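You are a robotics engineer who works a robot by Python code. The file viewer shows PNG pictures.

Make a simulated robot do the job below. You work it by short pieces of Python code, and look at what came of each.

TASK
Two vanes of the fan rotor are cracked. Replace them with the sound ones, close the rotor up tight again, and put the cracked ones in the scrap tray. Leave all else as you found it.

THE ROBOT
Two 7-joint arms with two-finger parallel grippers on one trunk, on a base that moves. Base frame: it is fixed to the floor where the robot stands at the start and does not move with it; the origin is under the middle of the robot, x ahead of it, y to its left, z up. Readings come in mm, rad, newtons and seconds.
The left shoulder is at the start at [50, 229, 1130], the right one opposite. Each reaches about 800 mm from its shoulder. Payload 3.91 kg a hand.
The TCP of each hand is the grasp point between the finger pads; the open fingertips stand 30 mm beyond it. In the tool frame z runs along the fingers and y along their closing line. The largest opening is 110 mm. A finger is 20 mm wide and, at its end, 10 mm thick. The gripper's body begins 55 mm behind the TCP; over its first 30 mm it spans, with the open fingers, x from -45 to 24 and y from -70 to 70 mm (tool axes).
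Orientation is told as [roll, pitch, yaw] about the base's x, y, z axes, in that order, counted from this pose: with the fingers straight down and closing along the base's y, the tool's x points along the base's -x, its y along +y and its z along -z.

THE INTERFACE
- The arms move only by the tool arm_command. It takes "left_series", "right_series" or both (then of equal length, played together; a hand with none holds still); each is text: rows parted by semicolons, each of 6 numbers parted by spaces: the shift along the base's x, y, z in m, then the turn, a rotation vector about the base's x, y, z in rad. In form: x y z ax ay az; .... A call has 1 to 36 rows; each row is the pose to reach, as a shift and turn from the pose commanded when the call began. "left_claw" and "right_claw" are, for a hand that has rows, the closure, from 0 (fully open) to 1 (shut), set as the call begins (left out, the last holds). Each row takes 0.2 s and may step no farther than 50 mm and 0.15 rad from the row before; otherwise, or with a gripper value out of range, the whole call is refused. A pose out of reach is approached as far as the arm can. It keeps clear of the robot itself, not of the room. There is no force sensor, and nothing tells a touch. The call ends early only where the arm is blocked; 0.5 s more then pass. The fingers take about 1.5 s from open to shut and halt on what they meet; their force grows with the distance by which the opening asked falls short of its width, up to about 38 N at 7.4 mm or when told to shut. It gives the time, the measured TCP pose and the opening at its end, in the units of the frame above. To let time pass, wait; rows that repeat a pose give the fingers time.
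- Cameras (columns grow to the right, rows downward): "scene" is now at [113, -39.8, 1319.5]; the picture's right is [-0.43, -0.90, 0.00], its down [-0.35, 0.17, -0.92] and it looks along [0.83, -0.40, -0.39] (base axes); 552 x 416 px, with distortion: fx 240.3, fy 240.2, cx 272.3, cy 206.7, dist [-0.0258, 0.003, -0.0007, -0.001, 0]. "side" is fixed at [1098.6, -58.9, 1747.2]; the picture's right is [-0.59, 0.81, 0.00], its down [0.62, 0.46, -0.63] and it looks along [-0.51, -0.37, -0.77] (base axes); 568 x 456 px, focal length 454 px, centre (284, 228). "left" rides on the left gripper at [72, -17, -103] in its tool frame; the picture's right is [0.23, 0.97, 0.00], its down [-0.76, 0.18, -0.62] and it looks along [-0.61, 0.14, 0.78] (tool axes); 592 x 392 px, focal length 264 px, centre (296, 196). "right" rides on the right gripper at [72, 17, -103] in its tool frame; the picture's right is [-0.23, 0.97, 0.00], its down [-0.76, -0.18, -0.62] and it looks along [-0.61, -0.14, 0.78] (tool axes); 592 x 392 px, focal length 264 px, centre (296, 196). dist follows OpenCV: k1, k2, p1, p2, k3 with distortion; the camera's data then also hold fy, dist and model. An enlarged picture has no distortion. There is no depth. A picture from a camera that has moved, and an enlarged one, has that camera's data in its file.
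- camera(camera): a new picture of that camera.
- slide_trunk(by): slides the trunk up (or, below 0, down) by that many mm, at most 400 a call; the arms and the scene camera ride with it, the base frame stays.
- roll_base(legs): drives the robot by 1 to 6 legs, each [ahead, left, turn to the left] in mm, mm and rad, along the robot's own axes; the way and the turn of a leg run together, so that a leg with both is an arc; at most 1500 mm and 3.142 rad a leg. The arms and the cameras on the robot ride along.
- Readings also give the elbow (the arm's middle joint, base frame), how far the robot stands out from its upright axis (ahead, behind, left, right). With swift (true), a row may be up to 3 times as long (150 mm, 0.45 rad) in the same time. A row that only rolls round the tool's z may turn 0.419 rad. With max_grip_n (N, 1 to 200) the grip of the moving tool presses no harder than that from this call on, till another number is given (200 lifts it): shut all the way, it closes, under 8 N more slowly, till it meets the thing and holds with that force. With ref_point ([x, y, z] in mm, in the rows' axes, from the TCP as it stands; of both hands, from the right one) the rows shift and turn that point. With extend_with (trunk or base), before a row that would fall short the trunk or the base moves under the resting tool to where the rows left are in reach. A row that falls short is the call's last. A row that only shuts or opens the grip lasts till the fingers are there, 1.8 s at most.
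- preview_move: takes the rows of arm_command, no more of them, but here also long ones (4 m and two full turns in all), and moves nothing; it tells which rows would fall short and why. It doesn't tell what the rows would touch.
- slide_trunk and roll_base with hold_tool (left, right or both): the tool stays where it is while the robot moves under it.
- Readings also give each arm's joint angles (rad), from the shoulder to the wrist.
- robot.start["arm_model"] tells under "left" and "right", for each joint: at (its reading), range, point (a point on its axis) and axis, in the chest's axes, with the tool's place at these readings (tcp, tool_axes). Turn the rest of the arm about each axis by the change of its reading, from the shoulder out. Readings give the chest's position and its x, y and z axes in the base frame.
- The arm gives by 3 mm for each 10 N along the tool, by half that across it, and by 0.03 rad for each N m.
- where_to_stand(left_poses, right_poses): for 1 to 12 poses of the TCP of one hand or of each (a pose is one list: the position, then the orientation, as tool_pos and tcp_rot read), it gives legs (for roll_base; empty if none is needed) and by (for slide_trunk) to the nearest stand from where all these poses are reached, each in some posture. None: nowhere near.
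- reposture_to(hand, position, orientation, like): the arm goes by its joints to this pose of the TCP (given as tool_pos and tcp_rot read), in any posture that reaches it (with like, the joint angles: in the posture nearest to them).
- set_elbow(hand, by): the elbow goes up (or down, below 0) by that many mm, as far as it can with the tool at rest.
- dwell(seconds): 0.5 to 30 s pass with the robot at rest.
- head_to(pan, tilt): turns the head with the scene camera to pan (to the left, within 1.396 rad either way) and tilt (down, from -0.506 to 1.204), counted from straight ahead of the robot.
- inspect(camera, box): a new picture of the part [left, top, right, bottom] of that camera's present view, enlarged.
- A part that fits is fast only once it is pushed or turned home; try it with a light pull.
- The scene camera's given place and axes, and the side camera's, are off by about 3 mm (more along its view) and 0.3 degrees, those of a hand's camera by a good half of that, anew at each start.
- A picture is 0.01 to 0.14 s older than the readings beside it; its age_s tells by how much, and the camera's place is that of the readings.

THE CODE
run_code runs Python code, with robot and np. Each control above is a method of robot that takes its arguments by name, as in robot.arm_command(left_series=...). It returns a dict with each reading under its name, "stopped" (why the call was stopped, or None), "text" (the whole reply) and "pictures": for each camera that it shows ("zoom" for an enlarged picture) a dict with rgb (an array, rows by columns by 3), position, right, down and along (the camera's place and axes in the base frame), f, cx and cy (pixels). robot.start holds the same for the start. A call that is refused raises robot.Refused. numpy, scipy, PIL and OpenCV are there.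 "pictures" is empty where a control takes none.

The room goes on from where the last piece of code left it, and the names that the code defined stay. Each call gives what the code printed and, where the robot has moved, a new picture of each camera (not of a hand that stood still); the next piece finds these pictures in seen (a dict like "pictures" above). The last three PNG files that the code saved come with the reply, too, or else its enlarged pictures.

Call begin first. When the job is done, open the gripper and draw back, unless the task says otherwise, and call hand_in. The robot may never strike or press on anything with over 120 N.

Request:
begin()

```text
The code runs in /workdir/runs/start0.
time_s: 0.0
left_tool_pos: [412.2, -59.3, 1137.8]
left_tcp_rot: [0.0, -0.001, -0.001]
left_grip_width: 110.0
left_joint angles: [1.981, 0.042, -1.452, 1.339, -1.194, 1.785, -1.778]
left_elbow: [337.6, 227.0, 1255.9]
right_tool_pos: [291.7, -396.3, 1178.3]
right_tcp_rot: [0.0, 0.0, 0.002]
right_grip_width: 110.0
right_joint angles: [0.274, 2.011, 0.255, 1.937, 2.194, -1.878, 0.461]
right_elbow: [30.7, -503.7, 1264.2]
trunk travel left (down, up): [-350.0, 153.0]
robot x, y, heading: [0.3, -1.2, 0.002]
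stands out: [457.0, 295.0, 295.0, 579.0]
chest position: [0.2, 0.9, 1129.6]
chest axes: [[1.0, 0.0, 0.0], [0.0, 1.0, 0.0], [0.0, 0.0, 1.0]]
head pan, tilt: [-0.443, 0.398]
at 0 s; pictures: scene, right, left, side
```

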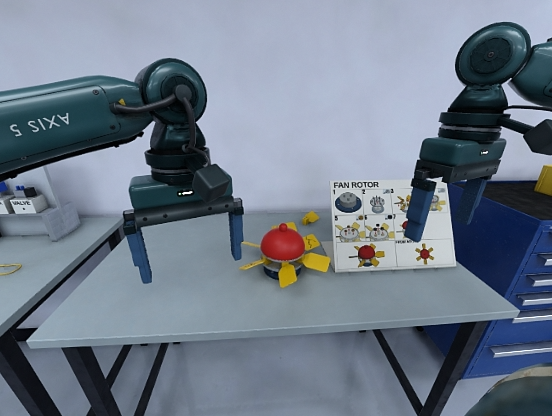

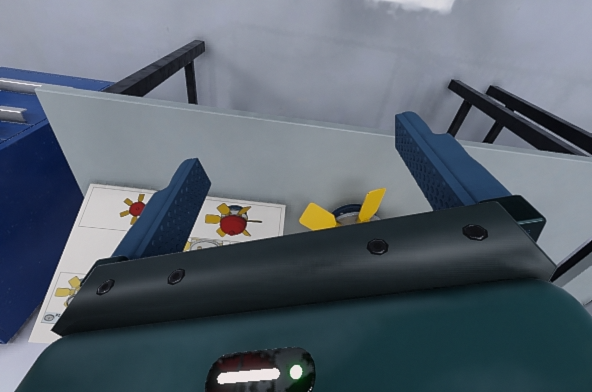

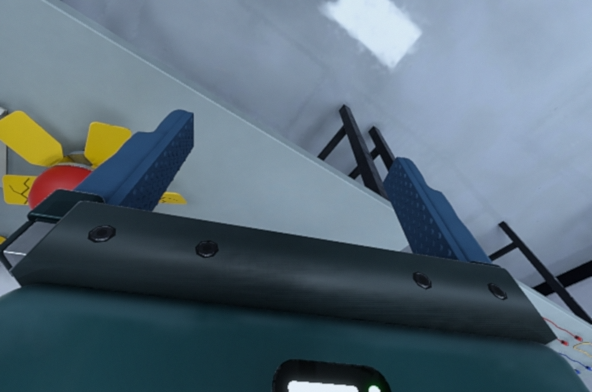

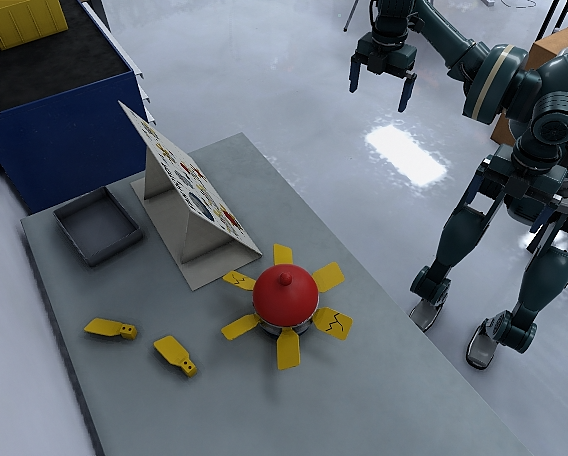

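```python
from PIL import Image
def sv(p,n):
    Image.fromarray(p['rgb']).save(n)
r=robot.inspect(camera='scene',box=[325,172,465,280]); sv(r['pictures']['zoom'],'a.png'); print(r['text'])
r=robot.inspect(camera='scene',box=[230,200,340,295]); sv(r['pictures']['zoom'],'b.png')
r=robot.inspect(camera='side',box=[210,235,360,380]); sv(r['pictures']['zoom'],'c.png')
print(robot.start.keys()); print(robot.start['arm_model'])
for k,v in robot.start['pictures'].items(): print(k,{a:b for a,b in v.items() if a!='rgb'})
```

```text
3.79 times; it has an f, cx and cy of its own
dict_keys(['stopped', 'text', 'time_s', 'left_tool_pos', 'left_tcp_rot', 'left_grip_width', 'left_joint angles', 'left_elbow', 'right_tool_pos', 'right_tcp_rot', 'right_grip_width', 'right_joint angles', 'right_elbow', 'trunk travel left (down, up)', 'robot x, y, heading', 'stands out', 'chest position', 'chest axes', 'head pan, tilt', 'pictures', 'arm_model'])
{'left': {'at': [1.98077, 0.04154, -1.45281, 1.33884, -1.19468, 1.78477, -1.77849], 'range': [[-1.15192, 2.96706], [-0.40143, 2.56563], [-2.56563, 2.56563], [0.03491, 2.51327], [-2.86234, 2.86234], [-2.00713, 2.00713], [-3.00197, 3.00197]], 'point': [[50.0, 164.6, 0.0], [50.0, 229.0, 0.0], [135.2, 232.9, 37.0], [333.9, 222.0, 126.0], [371.1, 135.6, 153.5], [412.3, -59.4, 196.9], [412.3, -59.4, 141.9]], 'axis': [[0.0, -1.0, 0.0], [-0.3986, 0.0, 0.9171], [-0.9163, -0.0416, -0.3983], [0.4003, -0.1176, -0.9088], [-0.2018, 0.9561, -0.2126], [0.9784, 0.2065, 0.0001], [-0.0001, 0.0001, 1.0]], 'slides': [False, False, False, False, False, False, False], 'tcp': [412.3, -59.4, 6.9], 'tool_axes': [[-1.0, -0.0003, -0.0001], [-0.0003, 1.0, -0.0001], [0.0001, -0.0001, -1.0]]}, 'right': {'at': [0.27437, 2.01149, 0.25517, 1.93697, 2.19336, -1.87885, 0.46024], 'range':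 [[-1.15192, 2.96706], [-0.40143, 2.56563], [-2.56563, 2.56563], [0.03491, 2.51327], [-2.86234, 2.86234], [-2.00713, 2.00713], [-3.00197, 3.00197]], 'point': [[50.0, -164.6, 0.0], [50.0, -229.0, 0.0], [39.3, -313.1, 38.2], [31.6, -507.2, 136.9], [117.5, -482.6, 177.1], [291.6, -396.0, 238.9], [291.6, -396.1, 183.9]], 'axis': [[0.0, -1.0, 0.0], [-0.9626, 0.0, -0.271], [-0.1156, -0.9045, 0.4106], [-0.4801, 0.4127, 0.7741], [0.8533, 0.4244, 0.303], [0.4452, -0.8954, 0.0003], [-0.0001, -0.0003, -1.0]], 'slides': [False, False, False, False, False, False, False], 'tcp': [291.6, -396.1, 48.9], 'tool_axes': [[-1.0, -0.0012, 0.0001], [-0.0012, 1.0, -0.0003], [-0.0001, -0.0003, -1.0]]}}
scene {'position': array([ 113. ,  -39.8, 1319.5]), 'right': array([-0.4295, -0.9031,  0.    ]), 'down': array([-0.3497,  0.1663, -0.922 ]), 'along': array([ 0.8326, -0.396 , -0.3872]), 'f': 240.3, 'cx': 272.3, 'cy': 206.7, 'fy': 240.2, 'dist': array([-0.0258,  0.003 , -0.0007, -0.001 ,  0.    ]), 'model': 'radial', 'age_s': 0.054}
right {'position': array([ 219.6, -379.7, 1282.3]), 'right': array([2.249e-01, 9.744e-01, 4.000e-04]), 'down': array([ 0.7618, -0.1761,  0.6235]), 'along': array([ 0.6076, -0.1399, -0.7819]), 'f': 264.4, 'cx': 296.0, 'cy': 196.0, 'age_s': 0.047}
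left {'position': array([ 340.4,  -78.1, 1240. ]), 'right': array([-2.277e-01,  9.737e-01,  1.000e-04]), 'down': array([0.762 , 0.1781, 0.6226]), 'along': array([ 0.6062,  0.1419, -0.7825]), 'f': 264.4, 'cx': 296.0, 'cy': 196.0, 'age_s': 0.033}
side {'position': array([1098.6,  -58.9, 1747.2]), 'right': array([-0.5916,  0.8063,  0.    ]), 'down': array([ 0.6247,  0.4584, -0.6322]), 'along': array([-0.5097, -0.374 , -0.7748]), 'f': 454.3, 'cx': 284.0, 'cy': 228.0, 'age_s': 0.033}
at 0 s; pictures: a.png, b.png, c.png
```

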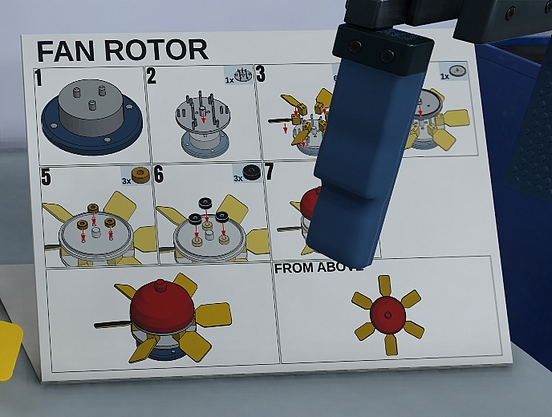

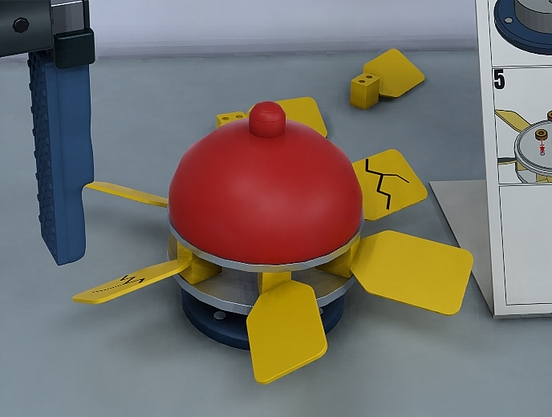

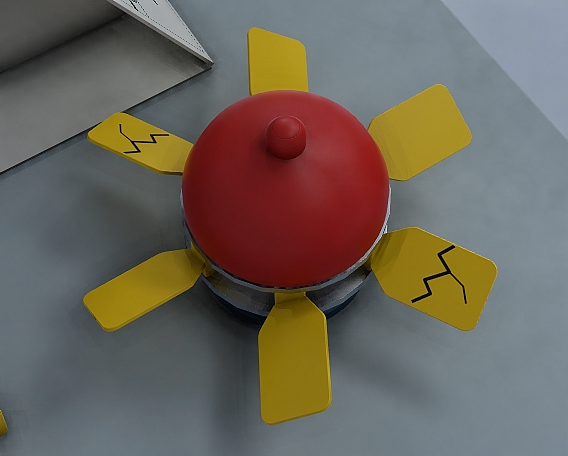

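```python
import cv2, time
from scipy.spatial.transform import Rotation as Rot
R0=np.diag([-1.,1,-1])
S={'last':robot.start}
def upd(r):
    if 'left_tool_pos' in r: S['last']=r
    if r.get('stopped'): print('STOPPED:',r['stopped'])
    return r
def pos(h): return np.array(S['last'][h+'_tool_pos'],float)
def rpy2R(rpy): return Rot.from_euler('xyz',rpy).as_matrix()@R0
def R2rpy(R): return Rot.from_matrix(R@R0).as_euler('xyz')
def ori(h): return rpy2R(S['last'][h+'_tcp_rot'])
def st():
    r=S['last']
    for h in('left','right'): print(h,r[h+'_tool_pos'],r[h+'_tcp_rot'],r[h+'_grip_width'],r[h+'_joint angles'],'elb',r[h+'_elbow'])
    print('t',r['time_s'],'base',r['robot x, y, heading'],'chest',r['chest position'])
def ser(rows): return '; '.join(' '.join('%.5f'%v for v in r) for r in rows)
def lin(d,rv=(0,0,0),step=40,astep=0.12,n=None):
    d=np.array(d,float);rv=np.array(rv,float)
    if n is None: n=int(max(1,np.ceil(np.linalg.norm(d)/step),np.ceil(np.linalg.norm(rv)/astep)))
    return [list(d*(i+1)/n/1000)+list(rv*(i+1)/n) for i in range(n)]
def rel(h,d,rv=(0,0,0),claw=None,step=40,astep=0.12,n=None,**kw):
    a={h+'_series':ser(lin(d,rv,step,astep,n))}
    if claw is not None: a[h+'_claw']=claw
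    return upd(robot.arm_command(**a,**kw))
def ray(p,u,v):
    x=(u-p['cx'])/p['f']; y=(v-p['cy'])/p.get('fy',p['f'])
    if 'dist' in p and p['dist'] is not None and np.any(p['dist']):
        K=np.array([[p['f'],0,p['cx']],[0,p.get('fy',p['f']),p['cy']],[0,0,1]])
        x,y=cv2.undistortPoints(np.array([[[u,v]]],float),K,np.array(p['dist'],float))[0,0]
    d=np.array(p['along'])+x*np.array(p['right'])+y*np.array(p['down'])
    return np.array(p['position'],float),d/np.linalg.norm(d)
def onz(p,u,v,z):
    o,d=ray(p,u,v); return o+d*(z-o[2])/d[2]
def tri(obs):
    A=np.zeros((3,3));b=np.zeros(3);rs=[]
    for p,u,v in obs:
        o,d=ray(p,u,v);M=np.eye(3)-np.outer(d,d);A+=M;b+=M@o;rs.append((o,M))
    x=np.linalg.solve(A,b)
    return x.round(1),[round(float(np.linalg.norm(M@(x-o))),1) for o,M in rs]
def proj(p,X):
    d=np.array(X,float)-np.array(p['position'])
    z=d@np.array(p['along']);x=d@np.array(p['right'])/z;y=d@np.array(p['down'])/z
    if 'dist' in p and p['dist'] is not None:
        k1,k2,p1,p2,k3=p['dist'];r2=x*x+y*y;s=1+k1*r2+k2*r2*r2
        x,y=x*s+2*p1*x*y+p2*(r2+2*x*x),y*s+p1*(r2+2*y*y)+2*p2*x*y
    return np.stack([p['cx']+p['f']*x,p['cy']+p.get('fy',p['f'])*y],-1)
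def zoom(cam,box,name=None):
    p=robot.inspect(camera=cam,box=[int(round(b)) for b in box])['pictures']['zoom']
    if name: sv(p,name)
    return p
zs0=zoom('scene',[230,200,340,295]); zd0=zoom('side',[210,235,360,380])
r=rel('right',[-70,-80,30]); st()
zoom('scene',[328,184,396,236],'a.png')
zoom('scene',[385,184,455,236],'b.png')
zoom('scene',[328,218,410,276],'c.png')
```

```text
left [412.5, -59.2, 1137.7] [0.0, -0.001, -0.001] 110.0 [1.983, 0.042, -1.452, 1.337, -1.194, 1.787, -1.778] elb [335.3, 220.9, 1256.7]
right [222.1, -475.7, 1206.8] [0.003, -0.002, 0.003] 110.0 [0.733, 2.182, -0.229, 1.838, 2.208, -1.96, 0.096] elb [-50.5, -483.5, 1270.1]
t 1.1 base [0.3, -1.2, 0.002] chest [0.6, 0.2, 1129.2]
at 1 s; pictures: scene, right, side, a.png, b.png, c.png
```

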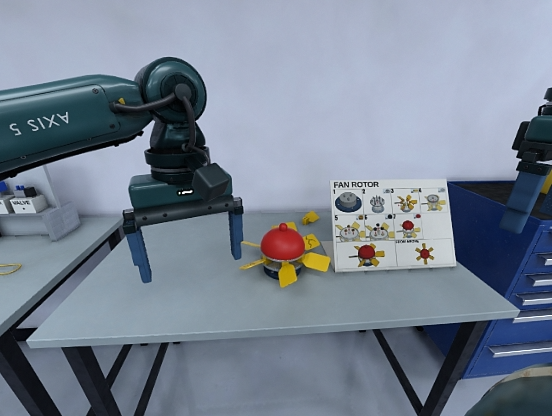

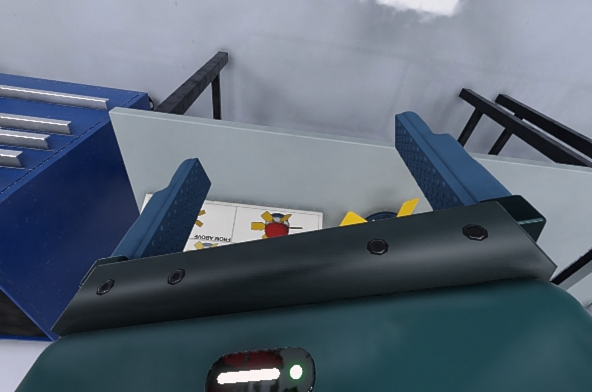

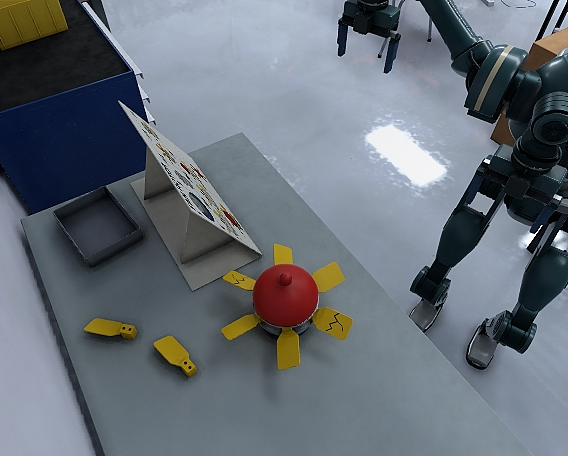

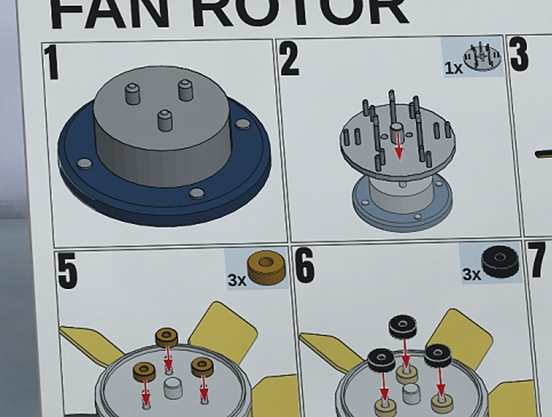

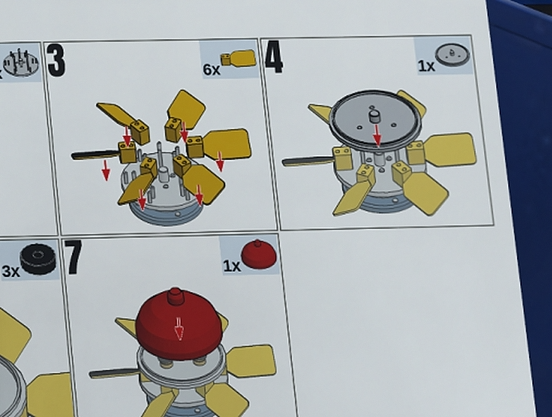

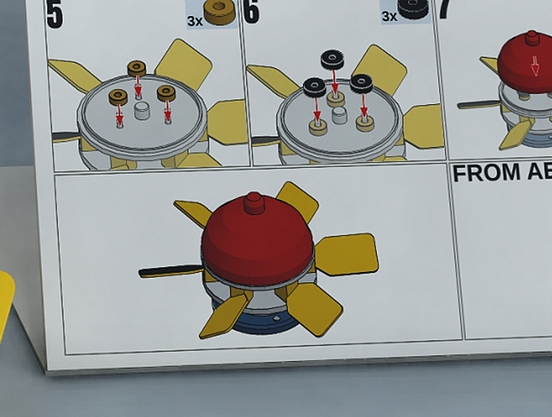

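```python
sc=seen['scene']; sd=seen['side']
print('knob top',tri([(zs0,267,105),(zd0,286,128)]))
print('cracked near tip',tri([(zs0,74,300),(zd0,497,266)]))
print('vane1 tip',tri([(zs0,469,250),(zd0,250,28)]), tri([(zs0,460,314),(zd0,304,44)]))
print('table corner',tri([(sc,518,312),(sd,242,133)]))
print('card corner',tri([(sc,335,272),(sd,262,255)]))
a=zoom('side',[70,300,215,400],'a.png')
b=zoom('scene',[260,195,352,265],'b.png')
c=zoom('side',[30,160,270,310],'c.png')
zd1,zs1,zd2=a,b,c
```

```text
knob top (array([ 693.9, -352.3,  984.7]), [0.6, 0.6])
cracked near tip (array([ 654.9, -201.3,  898. ]), [7.8, 7.8])
vane1 tip (array([ 591.4, -459.5,  896.1]), [0.3, 0.3]) (array([ 562.9, -431. ,  870.2]), [1.4, 1.4])
table corner (array([ 250.6, -846.4,  812.9]), [3.4, 3.4])
card corner (array([ 595.5, -495.2,  825.1]), [1.5, 1.5])
at 1 s; pictures: a.png, b.png, c.png
```

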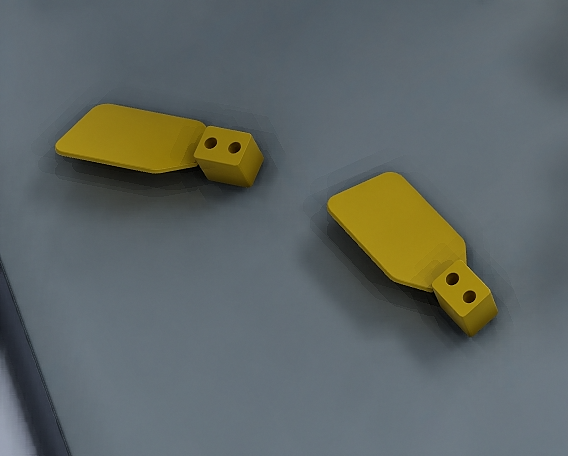

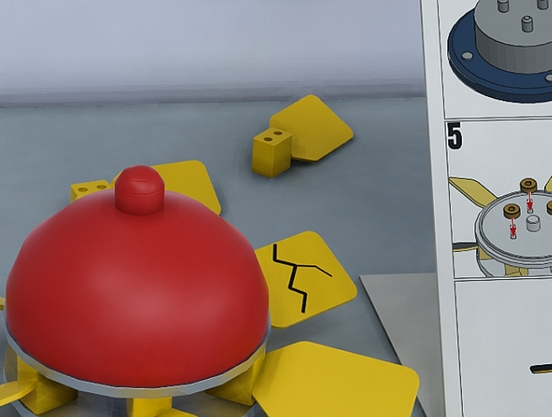

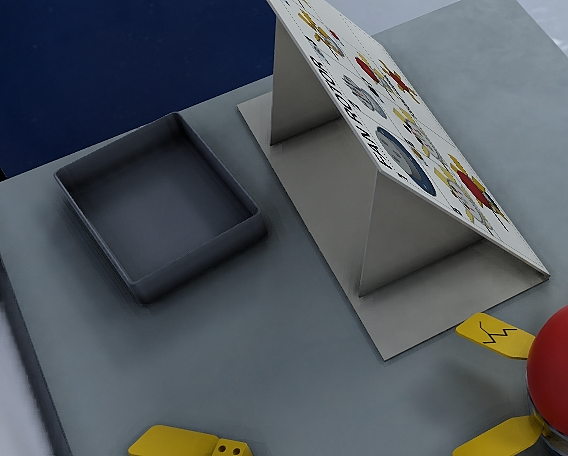

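```python
print('spareA holes',tri([(zd1,211,143),(zs1,277,133)]),tri([(zd1,235,147.5),(zs1,268,139)]))
print('spareB holes',tri([(zd1,452.5,279),(zs1,101,187)]),tri([(zd1,469.5,297),(zs1,82,189)]))
for z in (820,):
  for n,(u,v) in dict(c1=(518,312),c2=(27,340),c3=(123,222)).items(): print(n,onz(sc,u,v,z).round())
  for n,(u,v) in dict(c1=(242,133),c2=(21,218),e1=(105,455),e2=(535,455)).items(): print(n,onz(sd,u,v,z).round())
  for (u,v) in [(55,174),(176,113),(260,210),(134,283)]: print('tray',onz(zd2,u,v,z+40).round())
  for (u,v) in [(237,105),(385,360),(550,277)]: print('card',onz(zd2,u,v,z).round())
print('cardtop',tri([(sc,330.5,180),(sd,148,146)]),tri([(sc,446,178),(sd,119,101)]))
```

```text
spareA holes (array([ 938.7, -604.5,  850.7]), [0.4, 0.4]) (array([ 932.6, -592.2,  850.6]), [0.1, 0.1])
spareB holes (array([ 916.4, -442.7,  850.7]), [0.4, 0.4]) (array([ 918.3, -428.6,  851.3]), [0.3, 0.3])
c1 [ 249. -829.  820.]
c2 [703. 313. 820.]
c3 [1317.  161.  820.]
c1 [ 254. -844.  820.]
c2 [  878. -1096.   820.]
e1 [1129. -452.  820.]
e2 [653. 197. 820.]
tray [  826. -1001.   860.]
tray [ 687. -968.  860.]
tray [ 729. -782.  860.]
tray [ 869. -812.  860.]
card [ 615. -960.  820.]
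card [ 771. -567.  820.]
card [ 593. -497.  820.]
cardtop (array([ 736.4, -607.8, 1135.2]), [69.0, 69.0]) (array([ 579.5, -937.7, 1087.7]), [1.4, 1.4])
at 1 s; pictures: none, as the robot has not moved
```

```python
a=zoom('side',[368,100,568,400],'a.png')
b=zoom('scene',[0,280,552,416],'b.png')
for name,P in dict(rotor=[694,-352,900],spB=[917,-435,845],spA=[935,-598,845],tray=[778,-890,900]).items():
    for h in ('left','right'):
        r=robot.where_to_stand(**{h+'_poses':[P+[0,0,-0.376]]})
        print(name,h,r['text'])
```

```text
rotor left legs: [[225.0, -375.0, 0.0]]
by: 0.0
rotor right legs: [[225.0, 0.0, 0.0]]
by: 0.0
spB left legs: [[225.0, -300.0, 0.0], [0.0, 0.0, -1.571]]
by: 0.0
spB right legs: [[300.0, -75.0, 0.0], [0.0, 0.0, 0.524]]
by: -100.0
spA left legs: [[225.0, -375.0, 0.0], [0.0, 0.0, -1.571]]
by: -200.0
spA right legs: [[225.0, -450.0, 0.0], [0.0, 0.0, 1.047]]
by: -200.0
tray left legs: [[150.0, -525.0, 0.0], [0.0, 0.0, -1.571]]
by: 0.0
tray right legs: [[150.0, -525.0, 0.0], [0.0, 0.0, 0.524]]
by: 0.0
at 1 s; pictures: scene, side, a.png, b.png
```

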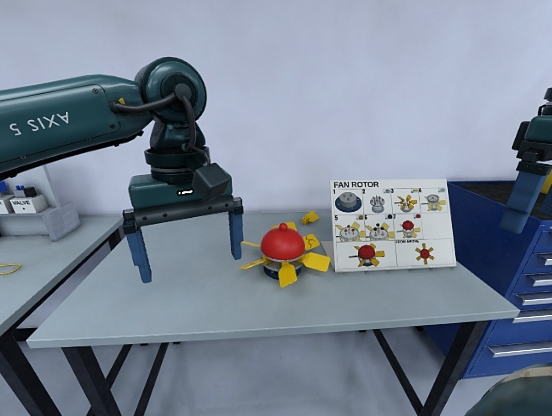

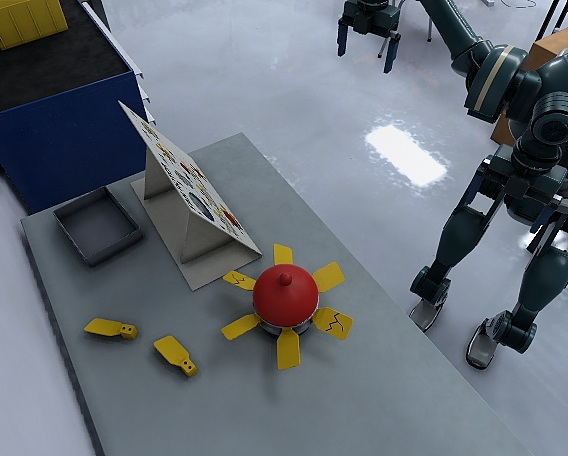

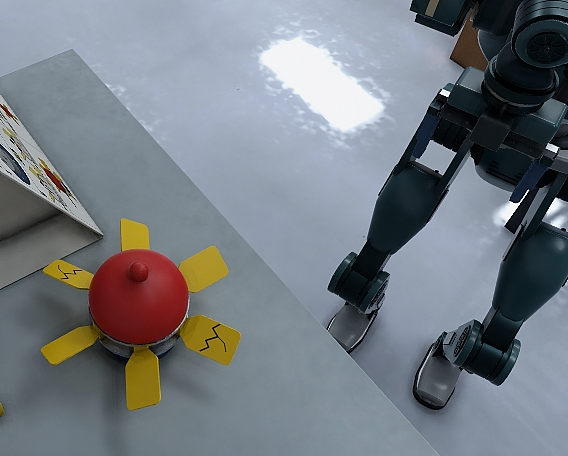

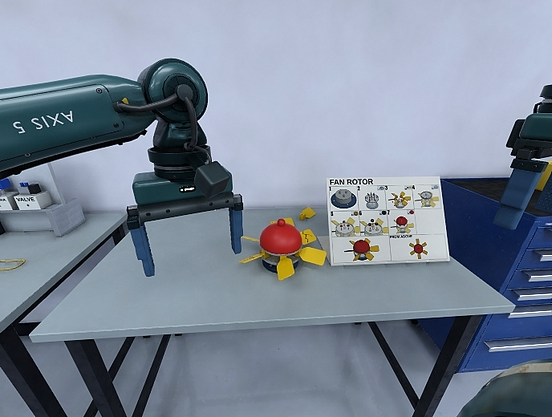

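```python
rel('left',[-30,280,20])
r=upd(robot.roll_base(legs=[[0,0,-0.378],[290,-172,0]])); st()
r=upd(robot.head_to(pan=0.0,tilt=0.72))
```

```text
left [635.3, -205.0, 1158.1] [0.0, -0.001, -0.383] 110.0 [2.171, 0.894, -1.592, 1.868, -1.065, 1.876, -2.093] elb [577.3, 71.9, 1250.7]
right [227.9, -790.4, 1206.7] [-0.001, 0.0, -0.384] 110.0 [0.737, 2.182, -0.236, 1.847, 2.204, -1.957, 0.101] elb [-30.0, -700.4, 1275.4]
t 6.8 base [198.5, -264.1, -0.382] chest [199.1, -267.9, 1130.7]
at 8 s; pictures: scene, right, left, side
```

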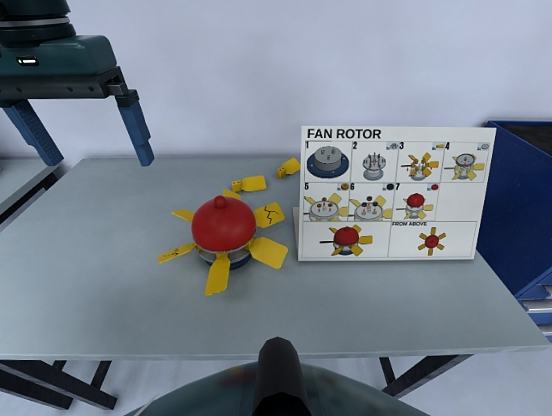

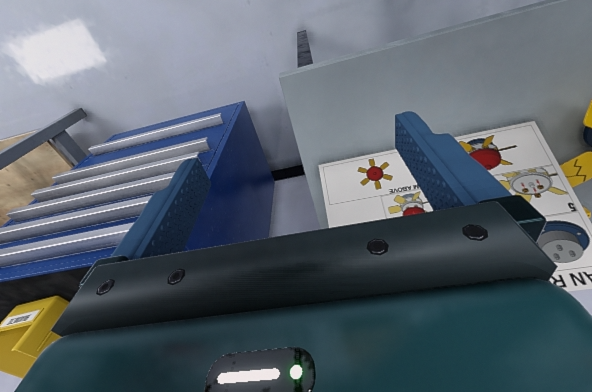

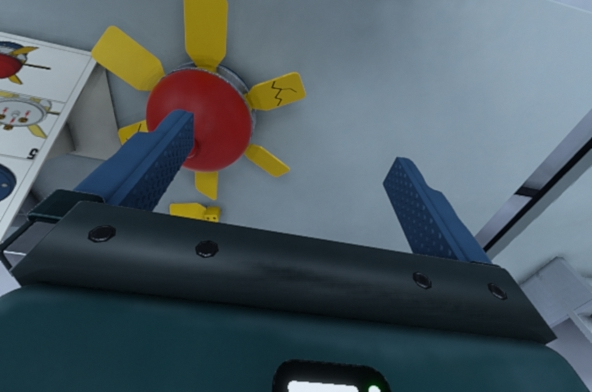

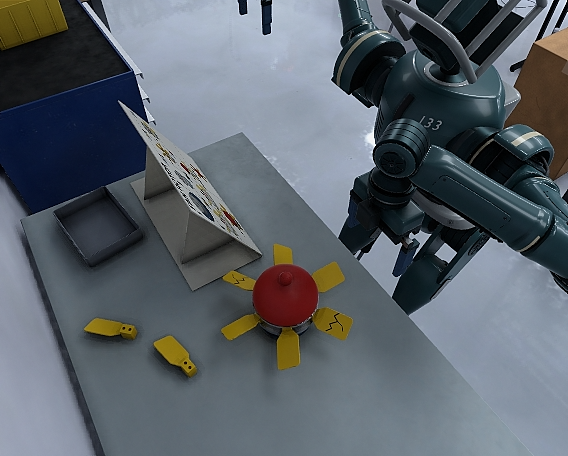

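```python
def mont(ps,name,cols=2):
    ims=[p['rgb'] if isinstance(p,dict) else p for p in ps]
    h=max(i.shape[0] for i in ims);w=max(i.shape[1] for i in ims)
    rows=(len(ims)+cols-1)//cols
    M=np.zeros((h*rows,w*cols,3),np.uint8)
    for k,i in enumerate(ims):
        M[(k//cols)*h:(k//cols)*h+i.shape[0],(k%cols)*w:(k%cols)*w+i.shape[1]]=i
    Image.fromarray(M).save(name)
ps=[zoom('scene',b) for b in ([348,140,402,182],[395,140,449,182],[440,140,494,182],[300,181,354,223])]
mont(ps,'a.png')
ps=[zoom('scene',b) for b in ([346,181,400,223],[390,181,444,223],[315,218,375,263],[400,218,460,263])]
mont(ps,'b.png')
zs2=zoom('scene',[152,185,300,298],'c.png')
```

```text
at 8 s; pictures: a.png, b.png, c.png
```

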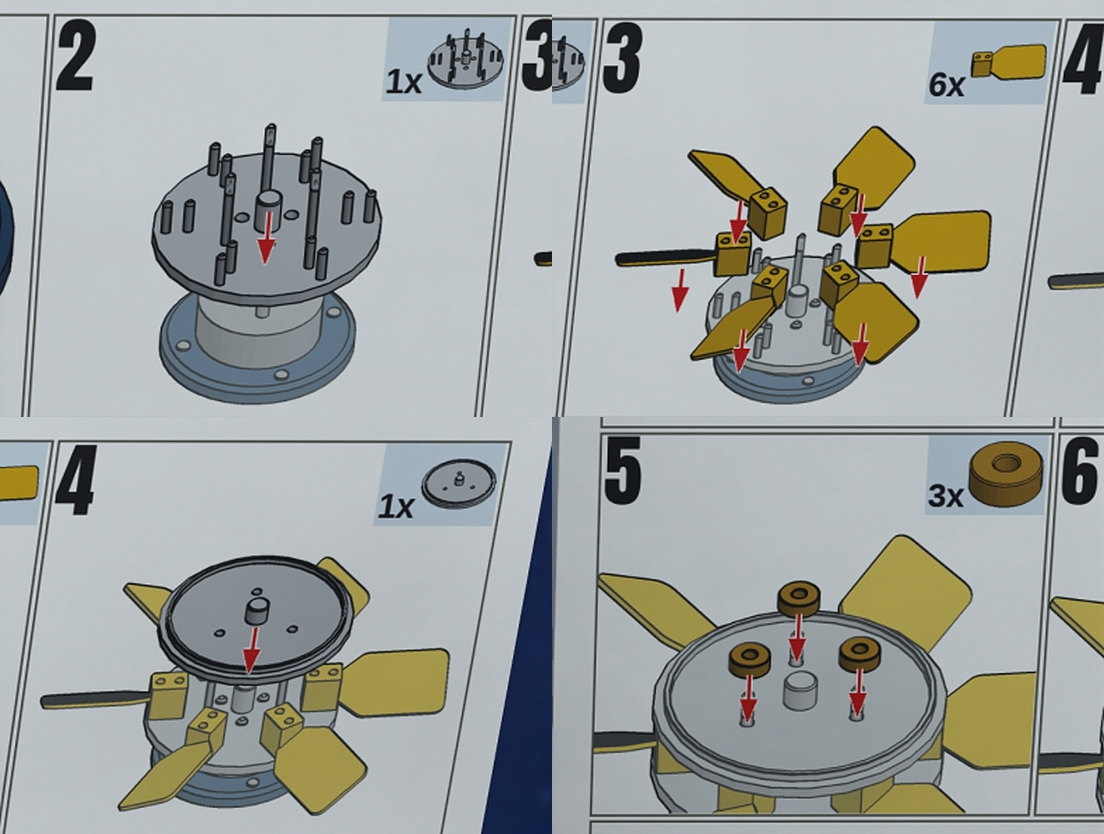

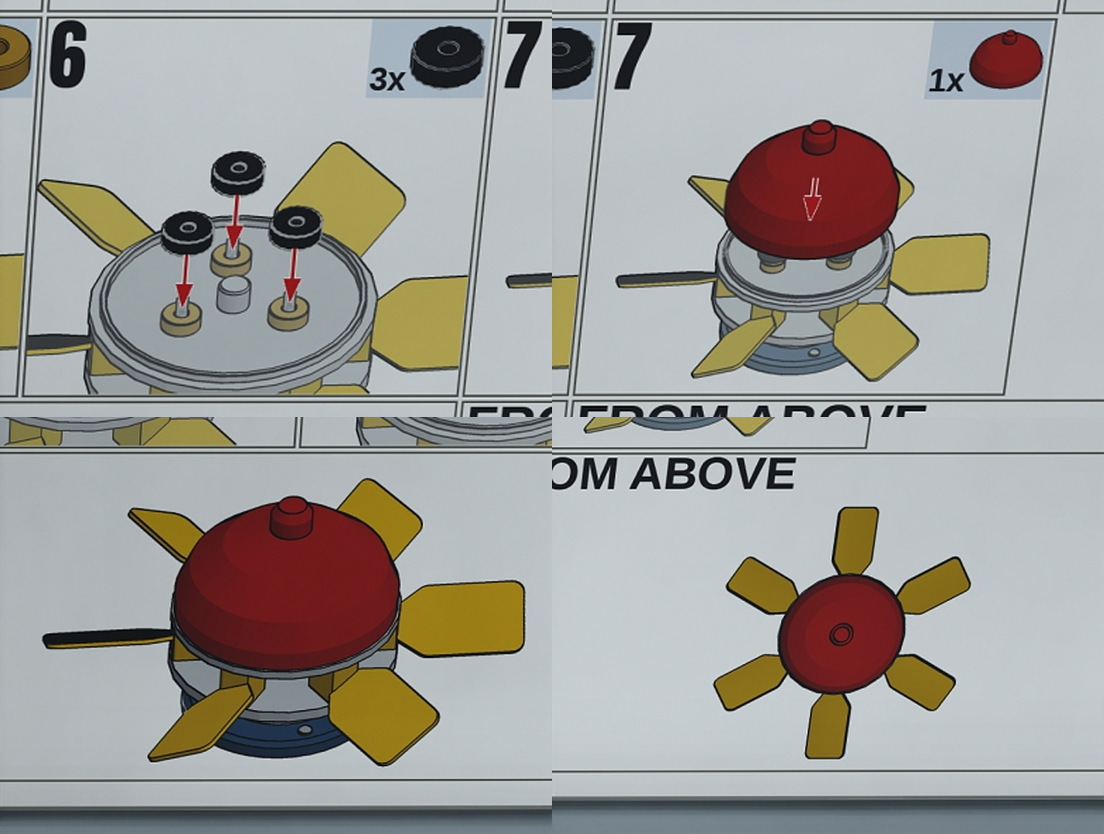

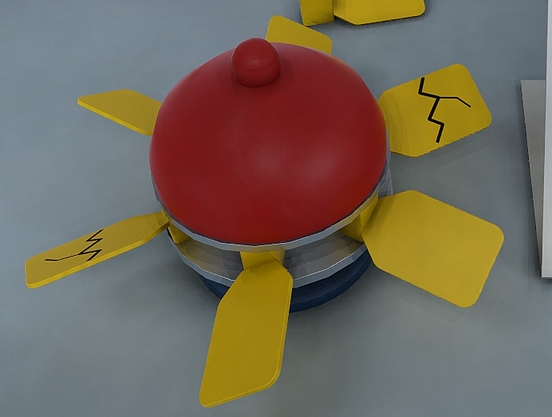

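```python
HD=-0.378
U=np.array([np.cos(HD),np.sin(HD),0]);V=np.array([-np.sin(HD),np.cos(HD),0]);Z=np.array([0,0,1.])
def Ryaw(y): return rpy2R([0,0,y])
def go(h,P=None,R=None,claw=None,step=40,astep=0.12,n=None,**kw):
    if R is not None and np.isscalar(R): R=Ryaw(R)
    d=np.zeros(3) if P is None else np.array(P,float)-pos(h)
    rv=np.zeros(3) if R is None else Rot.from_matrix(R@ori(h).T).as_rotvec()
    return rel(h,d,rv,claw,step,astep,n,**kw)
def sl(h='left'):
    r=S['last'];print(h,r[h+'_tool_pos'],r[h+'_tcp_rot'],r[h+'_grip_width'],r[h+'_joint angles'],'t',r['time_s'])
print(tri([(zs2,255,46),(zd0,286,128),(zs0,267,105)]))
go('left',[694,-352,1070],HD); sl()
p1=robot.camera(camera='left')['pictures']['left']
c=proj(p1,[694,-352,975]);print(c)
k1=zoom('left',[c[0]-60,c[1]-40,c[0]+60,c[1]+40],'a.png')
```

```text
(array([ 694.1, -352.9,  984.8]), [1.2, 1.2, 0.1])
left [694.5, -352.5, 1068.3] [0.0, 0.001, -0.383] 110.0 [1.939, 0.466, -1.689, 1.492, -1.246, 1.648, -2.122] t 9.7
[298.152772   109.72802179]
at 10 s; pictures: scene, left, side, a.png
```

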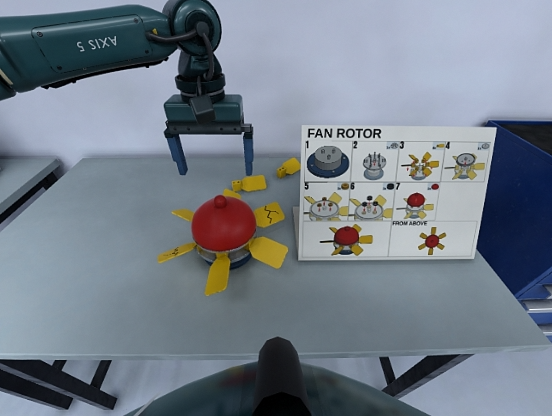

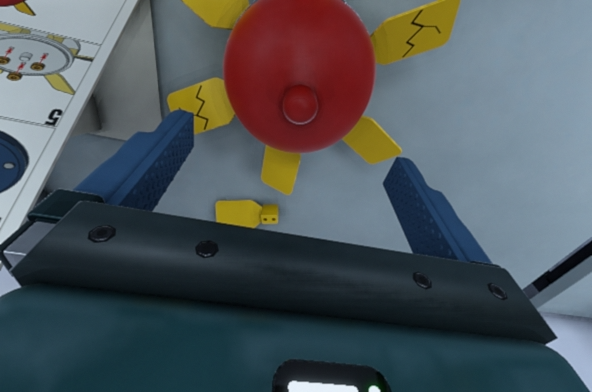

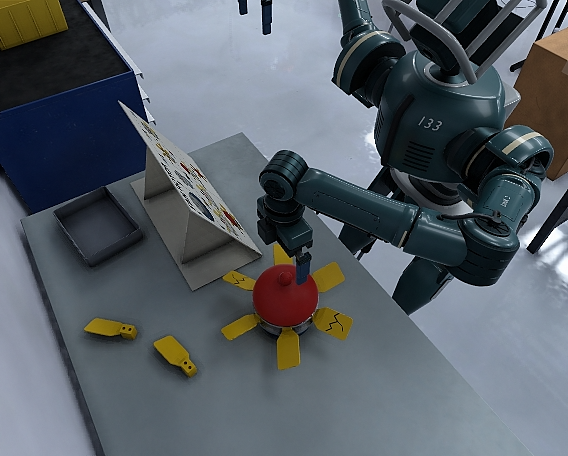

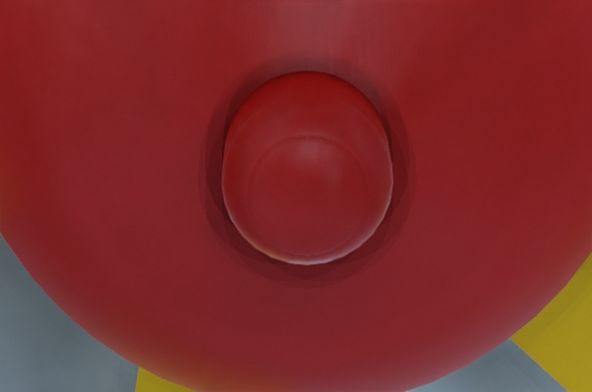

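```python
def lz(P,w=100,cam='left',name=None):
    p=robot.camera(camera=cam)['pictures'][cam]
    c=proj(p,P);H,W=p['rgb'].shape[:2];h=w*H/W
    x0=min(max(c[0]-w/2,0),W-w);y0=min(max(c[1]-h/2,0),H-h)
    return zoom(cam,[x0,y0,x0+w,y0+h],name)
ks=lz([694,-352,972],92,'scene'); kd=lz([694,-352,972],95,'side')
go('left',[694,-352,1045],HD+1.57); sl()
k2=lz([694,-352,975],120)
go('left',[694,-352,1045],HD+3.0); sl()
k3=lz([694,-352,975],120)
mont([ks,kd,k2,k3],'a.png')
```

```text
left [693.4, -352.2, 1048.7] [0.004, -0.002, 1.198] 110.0 [2.011, 0.457, -1.862, 1.527, -1.173, 1.511, -0.562] t 12.9
left [693.0, -352.0, 1042.8] [-0.001, 0.0, 2.624] 110.0 [2.129, 0.417, -2.042, 1.538, -1.051, 1.395, 0.815] t 15.7
at 16 s; pictures: scene, left, side, a.png
```

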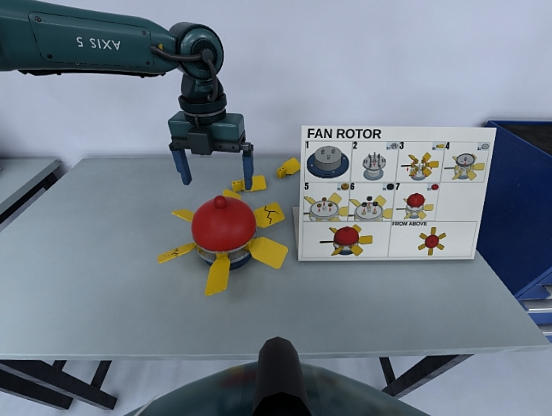

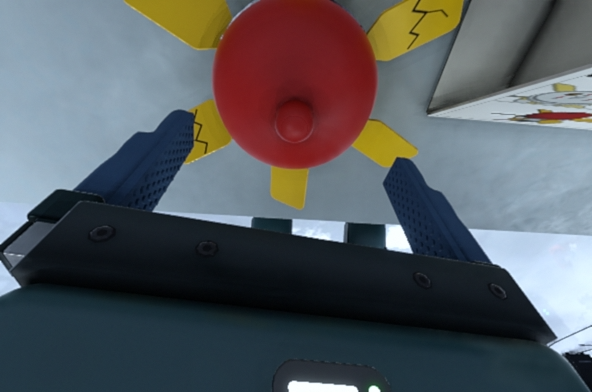

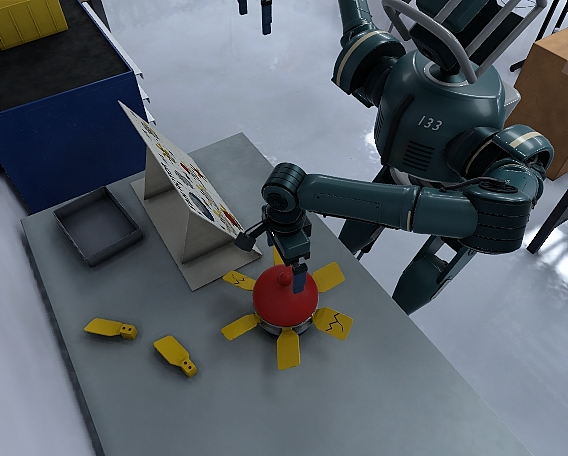

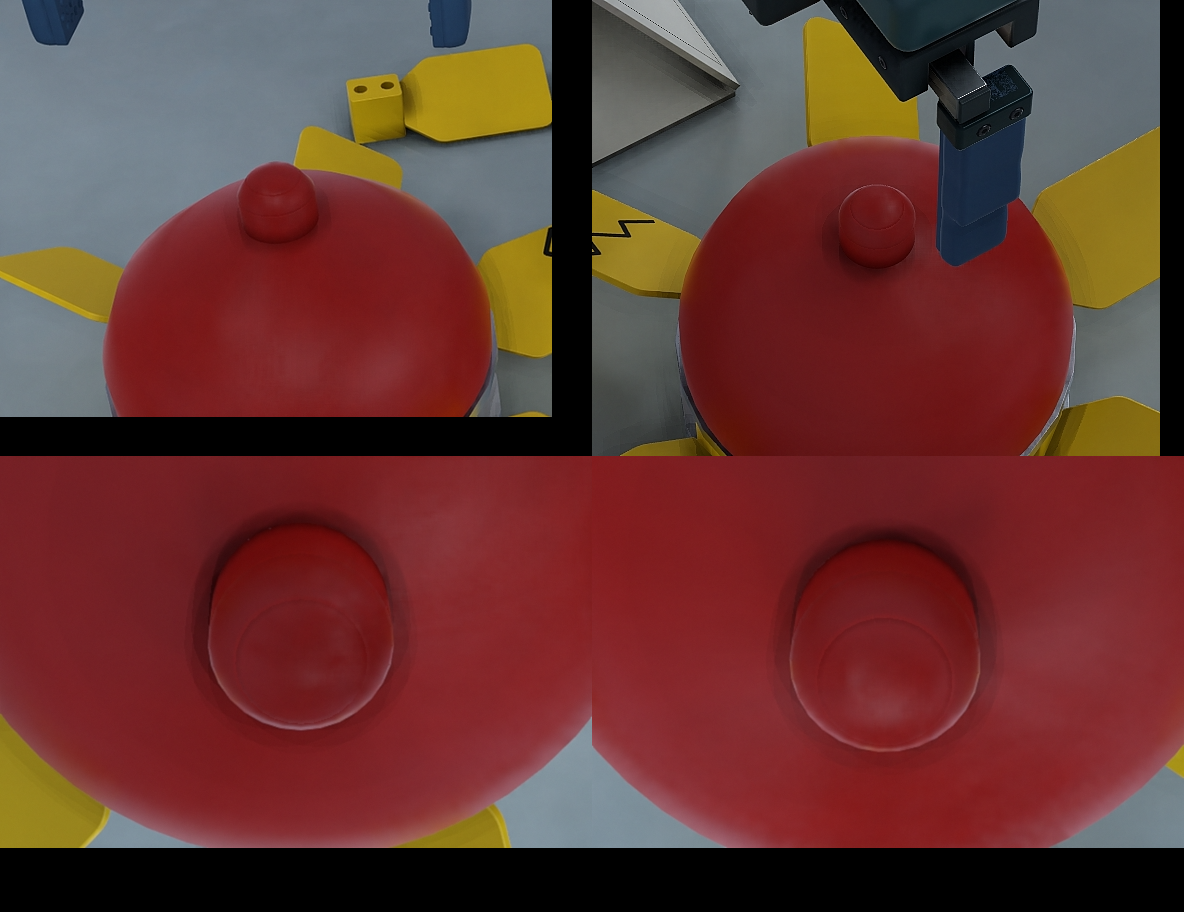

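```python
print(tri([(k1,309,196),(k2,302,205),(k3,293,224)]))
print('base circle',tri([(k1,307.5,154),(k2,301,614-456),(k3,294,632-456)]))
print(tri([(ks,277,180),(kd,878-592,208)]))
for i in range(3):
    upd(robot.dwell(seconds=0.5)); sl(); print(S['last']['chest position'], S['last']['robot x, y, heading'])
    p=robot.camera(camera='left')['pictures']['left']; print(p['position'],p['along'], ori('left').T@(p['position']-pos('left')))
print(k3['position'],k3['along'],k3['f'],k3['cx'],k3['cy'])
print(robot.camera(camera='left').keys())
```

```text
(array([ 692.6, -351.1,  979. ]), [1.1, 1.1, 0.8])
base circle (array([ 692.4, -351. ,  961.8]), [1.0, 1.1, 0.9])
(array([ 693.2, -352.9,  983.7]), [1.1, 1.1])
left [693.1, -352.0, 1042.8] [0.0, 0.0, 2.62] 110.0 [2.129, 0.417, -2.042, 1.538, -1.051, 1.395, 0.813] t 16.2
[199.1, -268.2, 1131.1] [198.8, -264.5, -0.382]
[ 763.4 -374.6 1146. ] [-0.597   0.1809 -0.7816] [  72.21269164  -15.43298956 -103.2       ]
left [693.1, -352.0, 1042.8] [0.0, 0.0, 2.62] 110.0 [2.129, 0.417, -2.042, 1.538, -1.051, 1.395, 0.813] t 16.7
[199.1, -268.2, 1131.1] [198.8, -264.5, -0.382]
[ 763.4 -374.6 1145.9] [-0.597   0.1812 -0.7816] [  72.21269164  -15.43298956 -103.1       ]
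left [693.1, -352.0, 1042.8] [0.0, 0.0, 2.62] 110.0 [2.128, 0.417, -2.042, 1.538, -1.051, 1.395, 0.813] t 17.2
[199.1, -268.2, 1131.1] [198.8, -264.5, -0.382]
[ 763.4 -374.6 1145.9] [-0.597   0.1811 -0.7815] [  72.21269164  -15.43298956 -103.1       ]
[ 763.5 -373.5 1146.9] [-0.597   0.1766 -0.7826] 1304.4 300.9 558.6
dict_keys(['stopped', 'text', 'taken', 'pictures'])
at 17 s; pictures: scene, side
```

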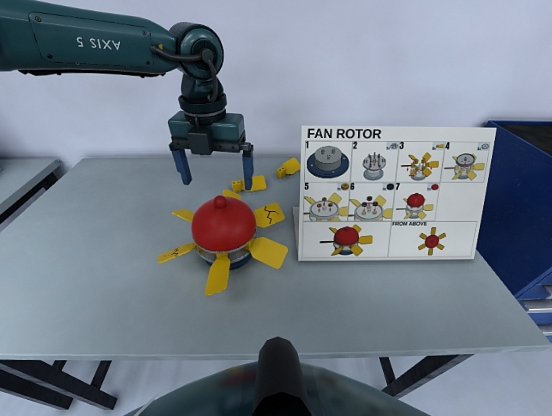

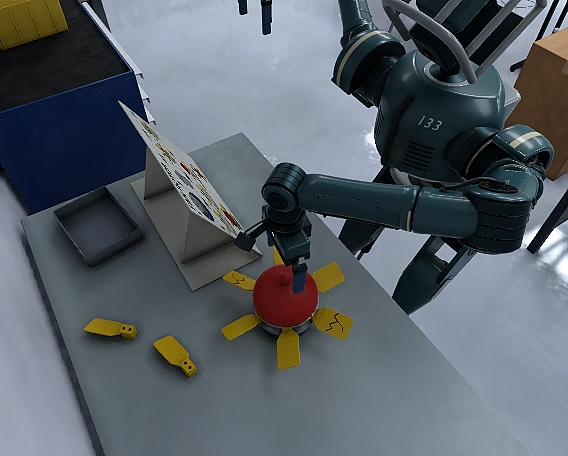

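```python
CMD={'left':[np.array([693.0,-352.0,1043.0]),Ryaw(2.621)],'right':[pos('right'),ori('right')]}
LOG=[]
def send(h,poses,claw=None,**kw):
    P0,Rc=CMD[h]
    rows=[list((np.array(P)-P0)/1000)+list(Rot.from_matrix(R@Rc.T).as_rotvec()) for P,R in poses]
    a={h+'_series':ser(rows)}
    if claw is not None: a[h+'_claw']=float(claw)
    r=upd(robot.arm_command(**a,**kw))
    CMD[h]=[np.array(poses[-1][0],float),poses[-1][1]]
    e=pos(h)-CMD[h][0]; er=Rot.from_matrix(ori(h)@CMD[h][1].T).as_rotvec()
    LOG.append((h,CMD[h][0].copy(),e,er))
    if r.get('stopped') or 'short' in r['text']:
        print('!!',r['text'][:400])
    return r
def path(h,P=None,R=None,step=40,astep=0.12,n=None,start=None):
    P0,Rc=start or CMD[h]
    if R is not None and np.isscalar(R): R=Ryaw(R)
    d=np.zeros(3) if P is None else np.array(P,float)-P0
    rv=np.zeros(3) if R is None else Rot.from_matrix(R@Rc.T).as_rotvec()
    if n is None: n=int(max(1,np.ceil(np.linalg.norm(d)/step),np.ceil(np.linalg.norm(rv)/astep)))
    return [(P0+d*(i+1)/n,Rot.from_rotvec(rv*(i+1)/n).as_matrix()@Rc) for i in range(n)]
def go(h,P=None,R=None,claw=None,step=40,astep=0.12,n=None,**kw):
    ps=path(h,P,R,step,astep,n)
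    for i in range(0,len(ps),36): r=send(h,ps[i:i+36],claw,**kw)
    return r
def mv(h,d,**kw): return go(h,CMD[h][0]+np.array(d,float),**kw)
def W(mm): return 1-mm/110
def sl(h='left'):
    r=S['last'];e=pos(h)-CMD[h][0]; er=Rot.from_matrix(ori(h)@CMD[h][1].T).as_rotvec()
    print(h,'cmd',CMD[h][0].round(1),'err',e.round(1),(er*1000).round(),'yaw',r[h+'_tcp_rot'][2],'w',r[h+'_grip_width'],r[h+'_joint angles'],'t',r['time_s'])
def settle(s=0.5): upd(robot.dwell(seconds=s))
def look(P,name='a.png',w=(100,92,95)):
    ps=[lz(P,w[0],'left'),lz(P,w[1],'scene'),lz(P,w[2],'side')]
    mont(ps,name,cols=3) if name else None
    return ps
L='left'
go(L,[692.6,-351.2,1030],0.25,claw=W(50)); sl()
go(L,[692.6,-351.2,996],step=10); sl(); settle(); sl()
o=look([692.6,-351.2,972],w=(200,92,95))
```

```text
left cmd [ 692.6 -351.2 1030. ] err [ 1.1  1.6 -0.1] [-8. -1.  0.] yaw 0.25 w 50.1 [1.92, 0.49, -1.778, 1.559, -1.264, 1.532, -1.475] t 21.7
left cmd [ 692.6 -351.2  996. ] err [ 0.2 -0.5 -0.7] [-8.  1.  1.] yaw 0.251 w 50.1 [1.871, 0.494, -1.817, 1.59, -1.307, 1.463, -1.457] t 23.0
left cmd [ 692.6 -351.2  996. ] err [ 0.2 -0.4 -0.6] [-7.  0.  2.] yaw 0.252 w 50.1 [1.871, 0.494, -1.817, 1.59, -1.307, 1.463, -1.457] t 23.5
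at 23 s; pictures: scene, left, side, a.png
```

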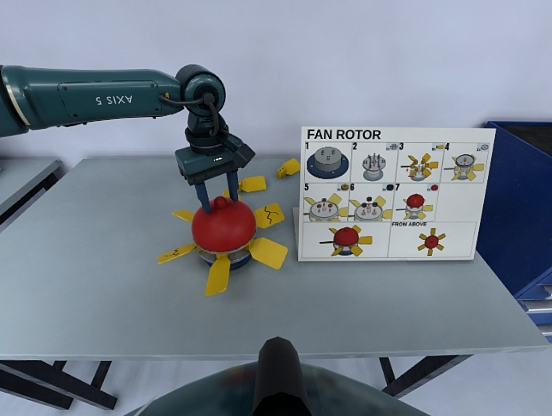

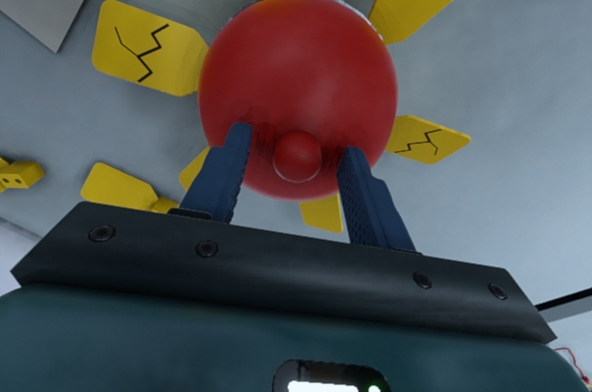

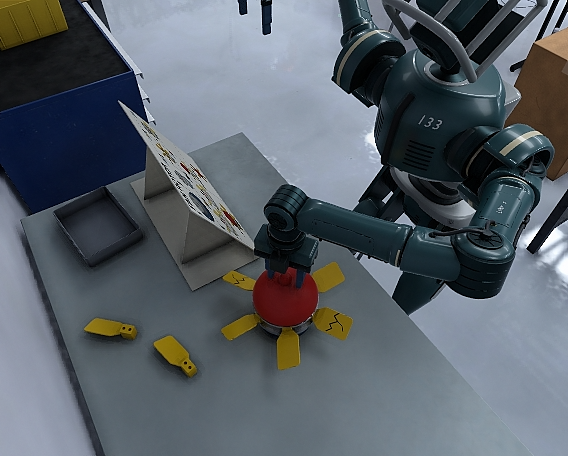

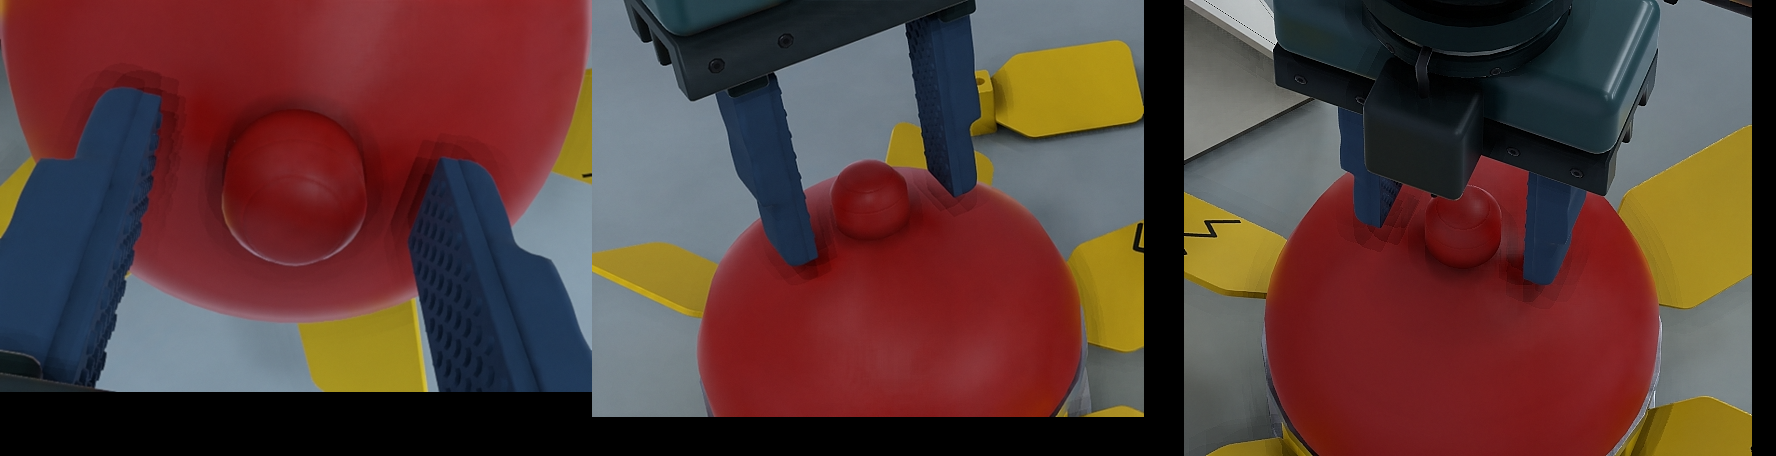

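```python
go(L,[692.6,-351.2,995]); go(L,claw=1.0); settle(); sl()
CAPG=(CMD[L][0].copy(),CMD[L][1].copy(),pos(L),ori(L))
a=lz([692.6,-351.2,900],130,'scene')
mv(L,[0,0,6],step=2); settle(); sl()
b=lz([692.6,-351.2,900],130,'scene')
mont([a,b],'a.png')
```

```text
left cmd [ 692.6 -351.2  995. ] err [-0.4  0.6 -1. ] [-3.  0.  1.] yaw 0.251 w 24.5 [1.869, 0.492, -1.819, 1.588, -1.309, 1.463, -1.456] t 25.2
left cmd [ 692.6 -351.2 1001. ] err [ 0.8  1.5 -0.4] [-8. -3.  2.] yaw 0.252 w 24.5 [1.876, 0.494, -1.812, 1.583, -1.302, 1.471, -1.461] t 26.7
at 27 s; pictures: scene, left, side, a.png
```

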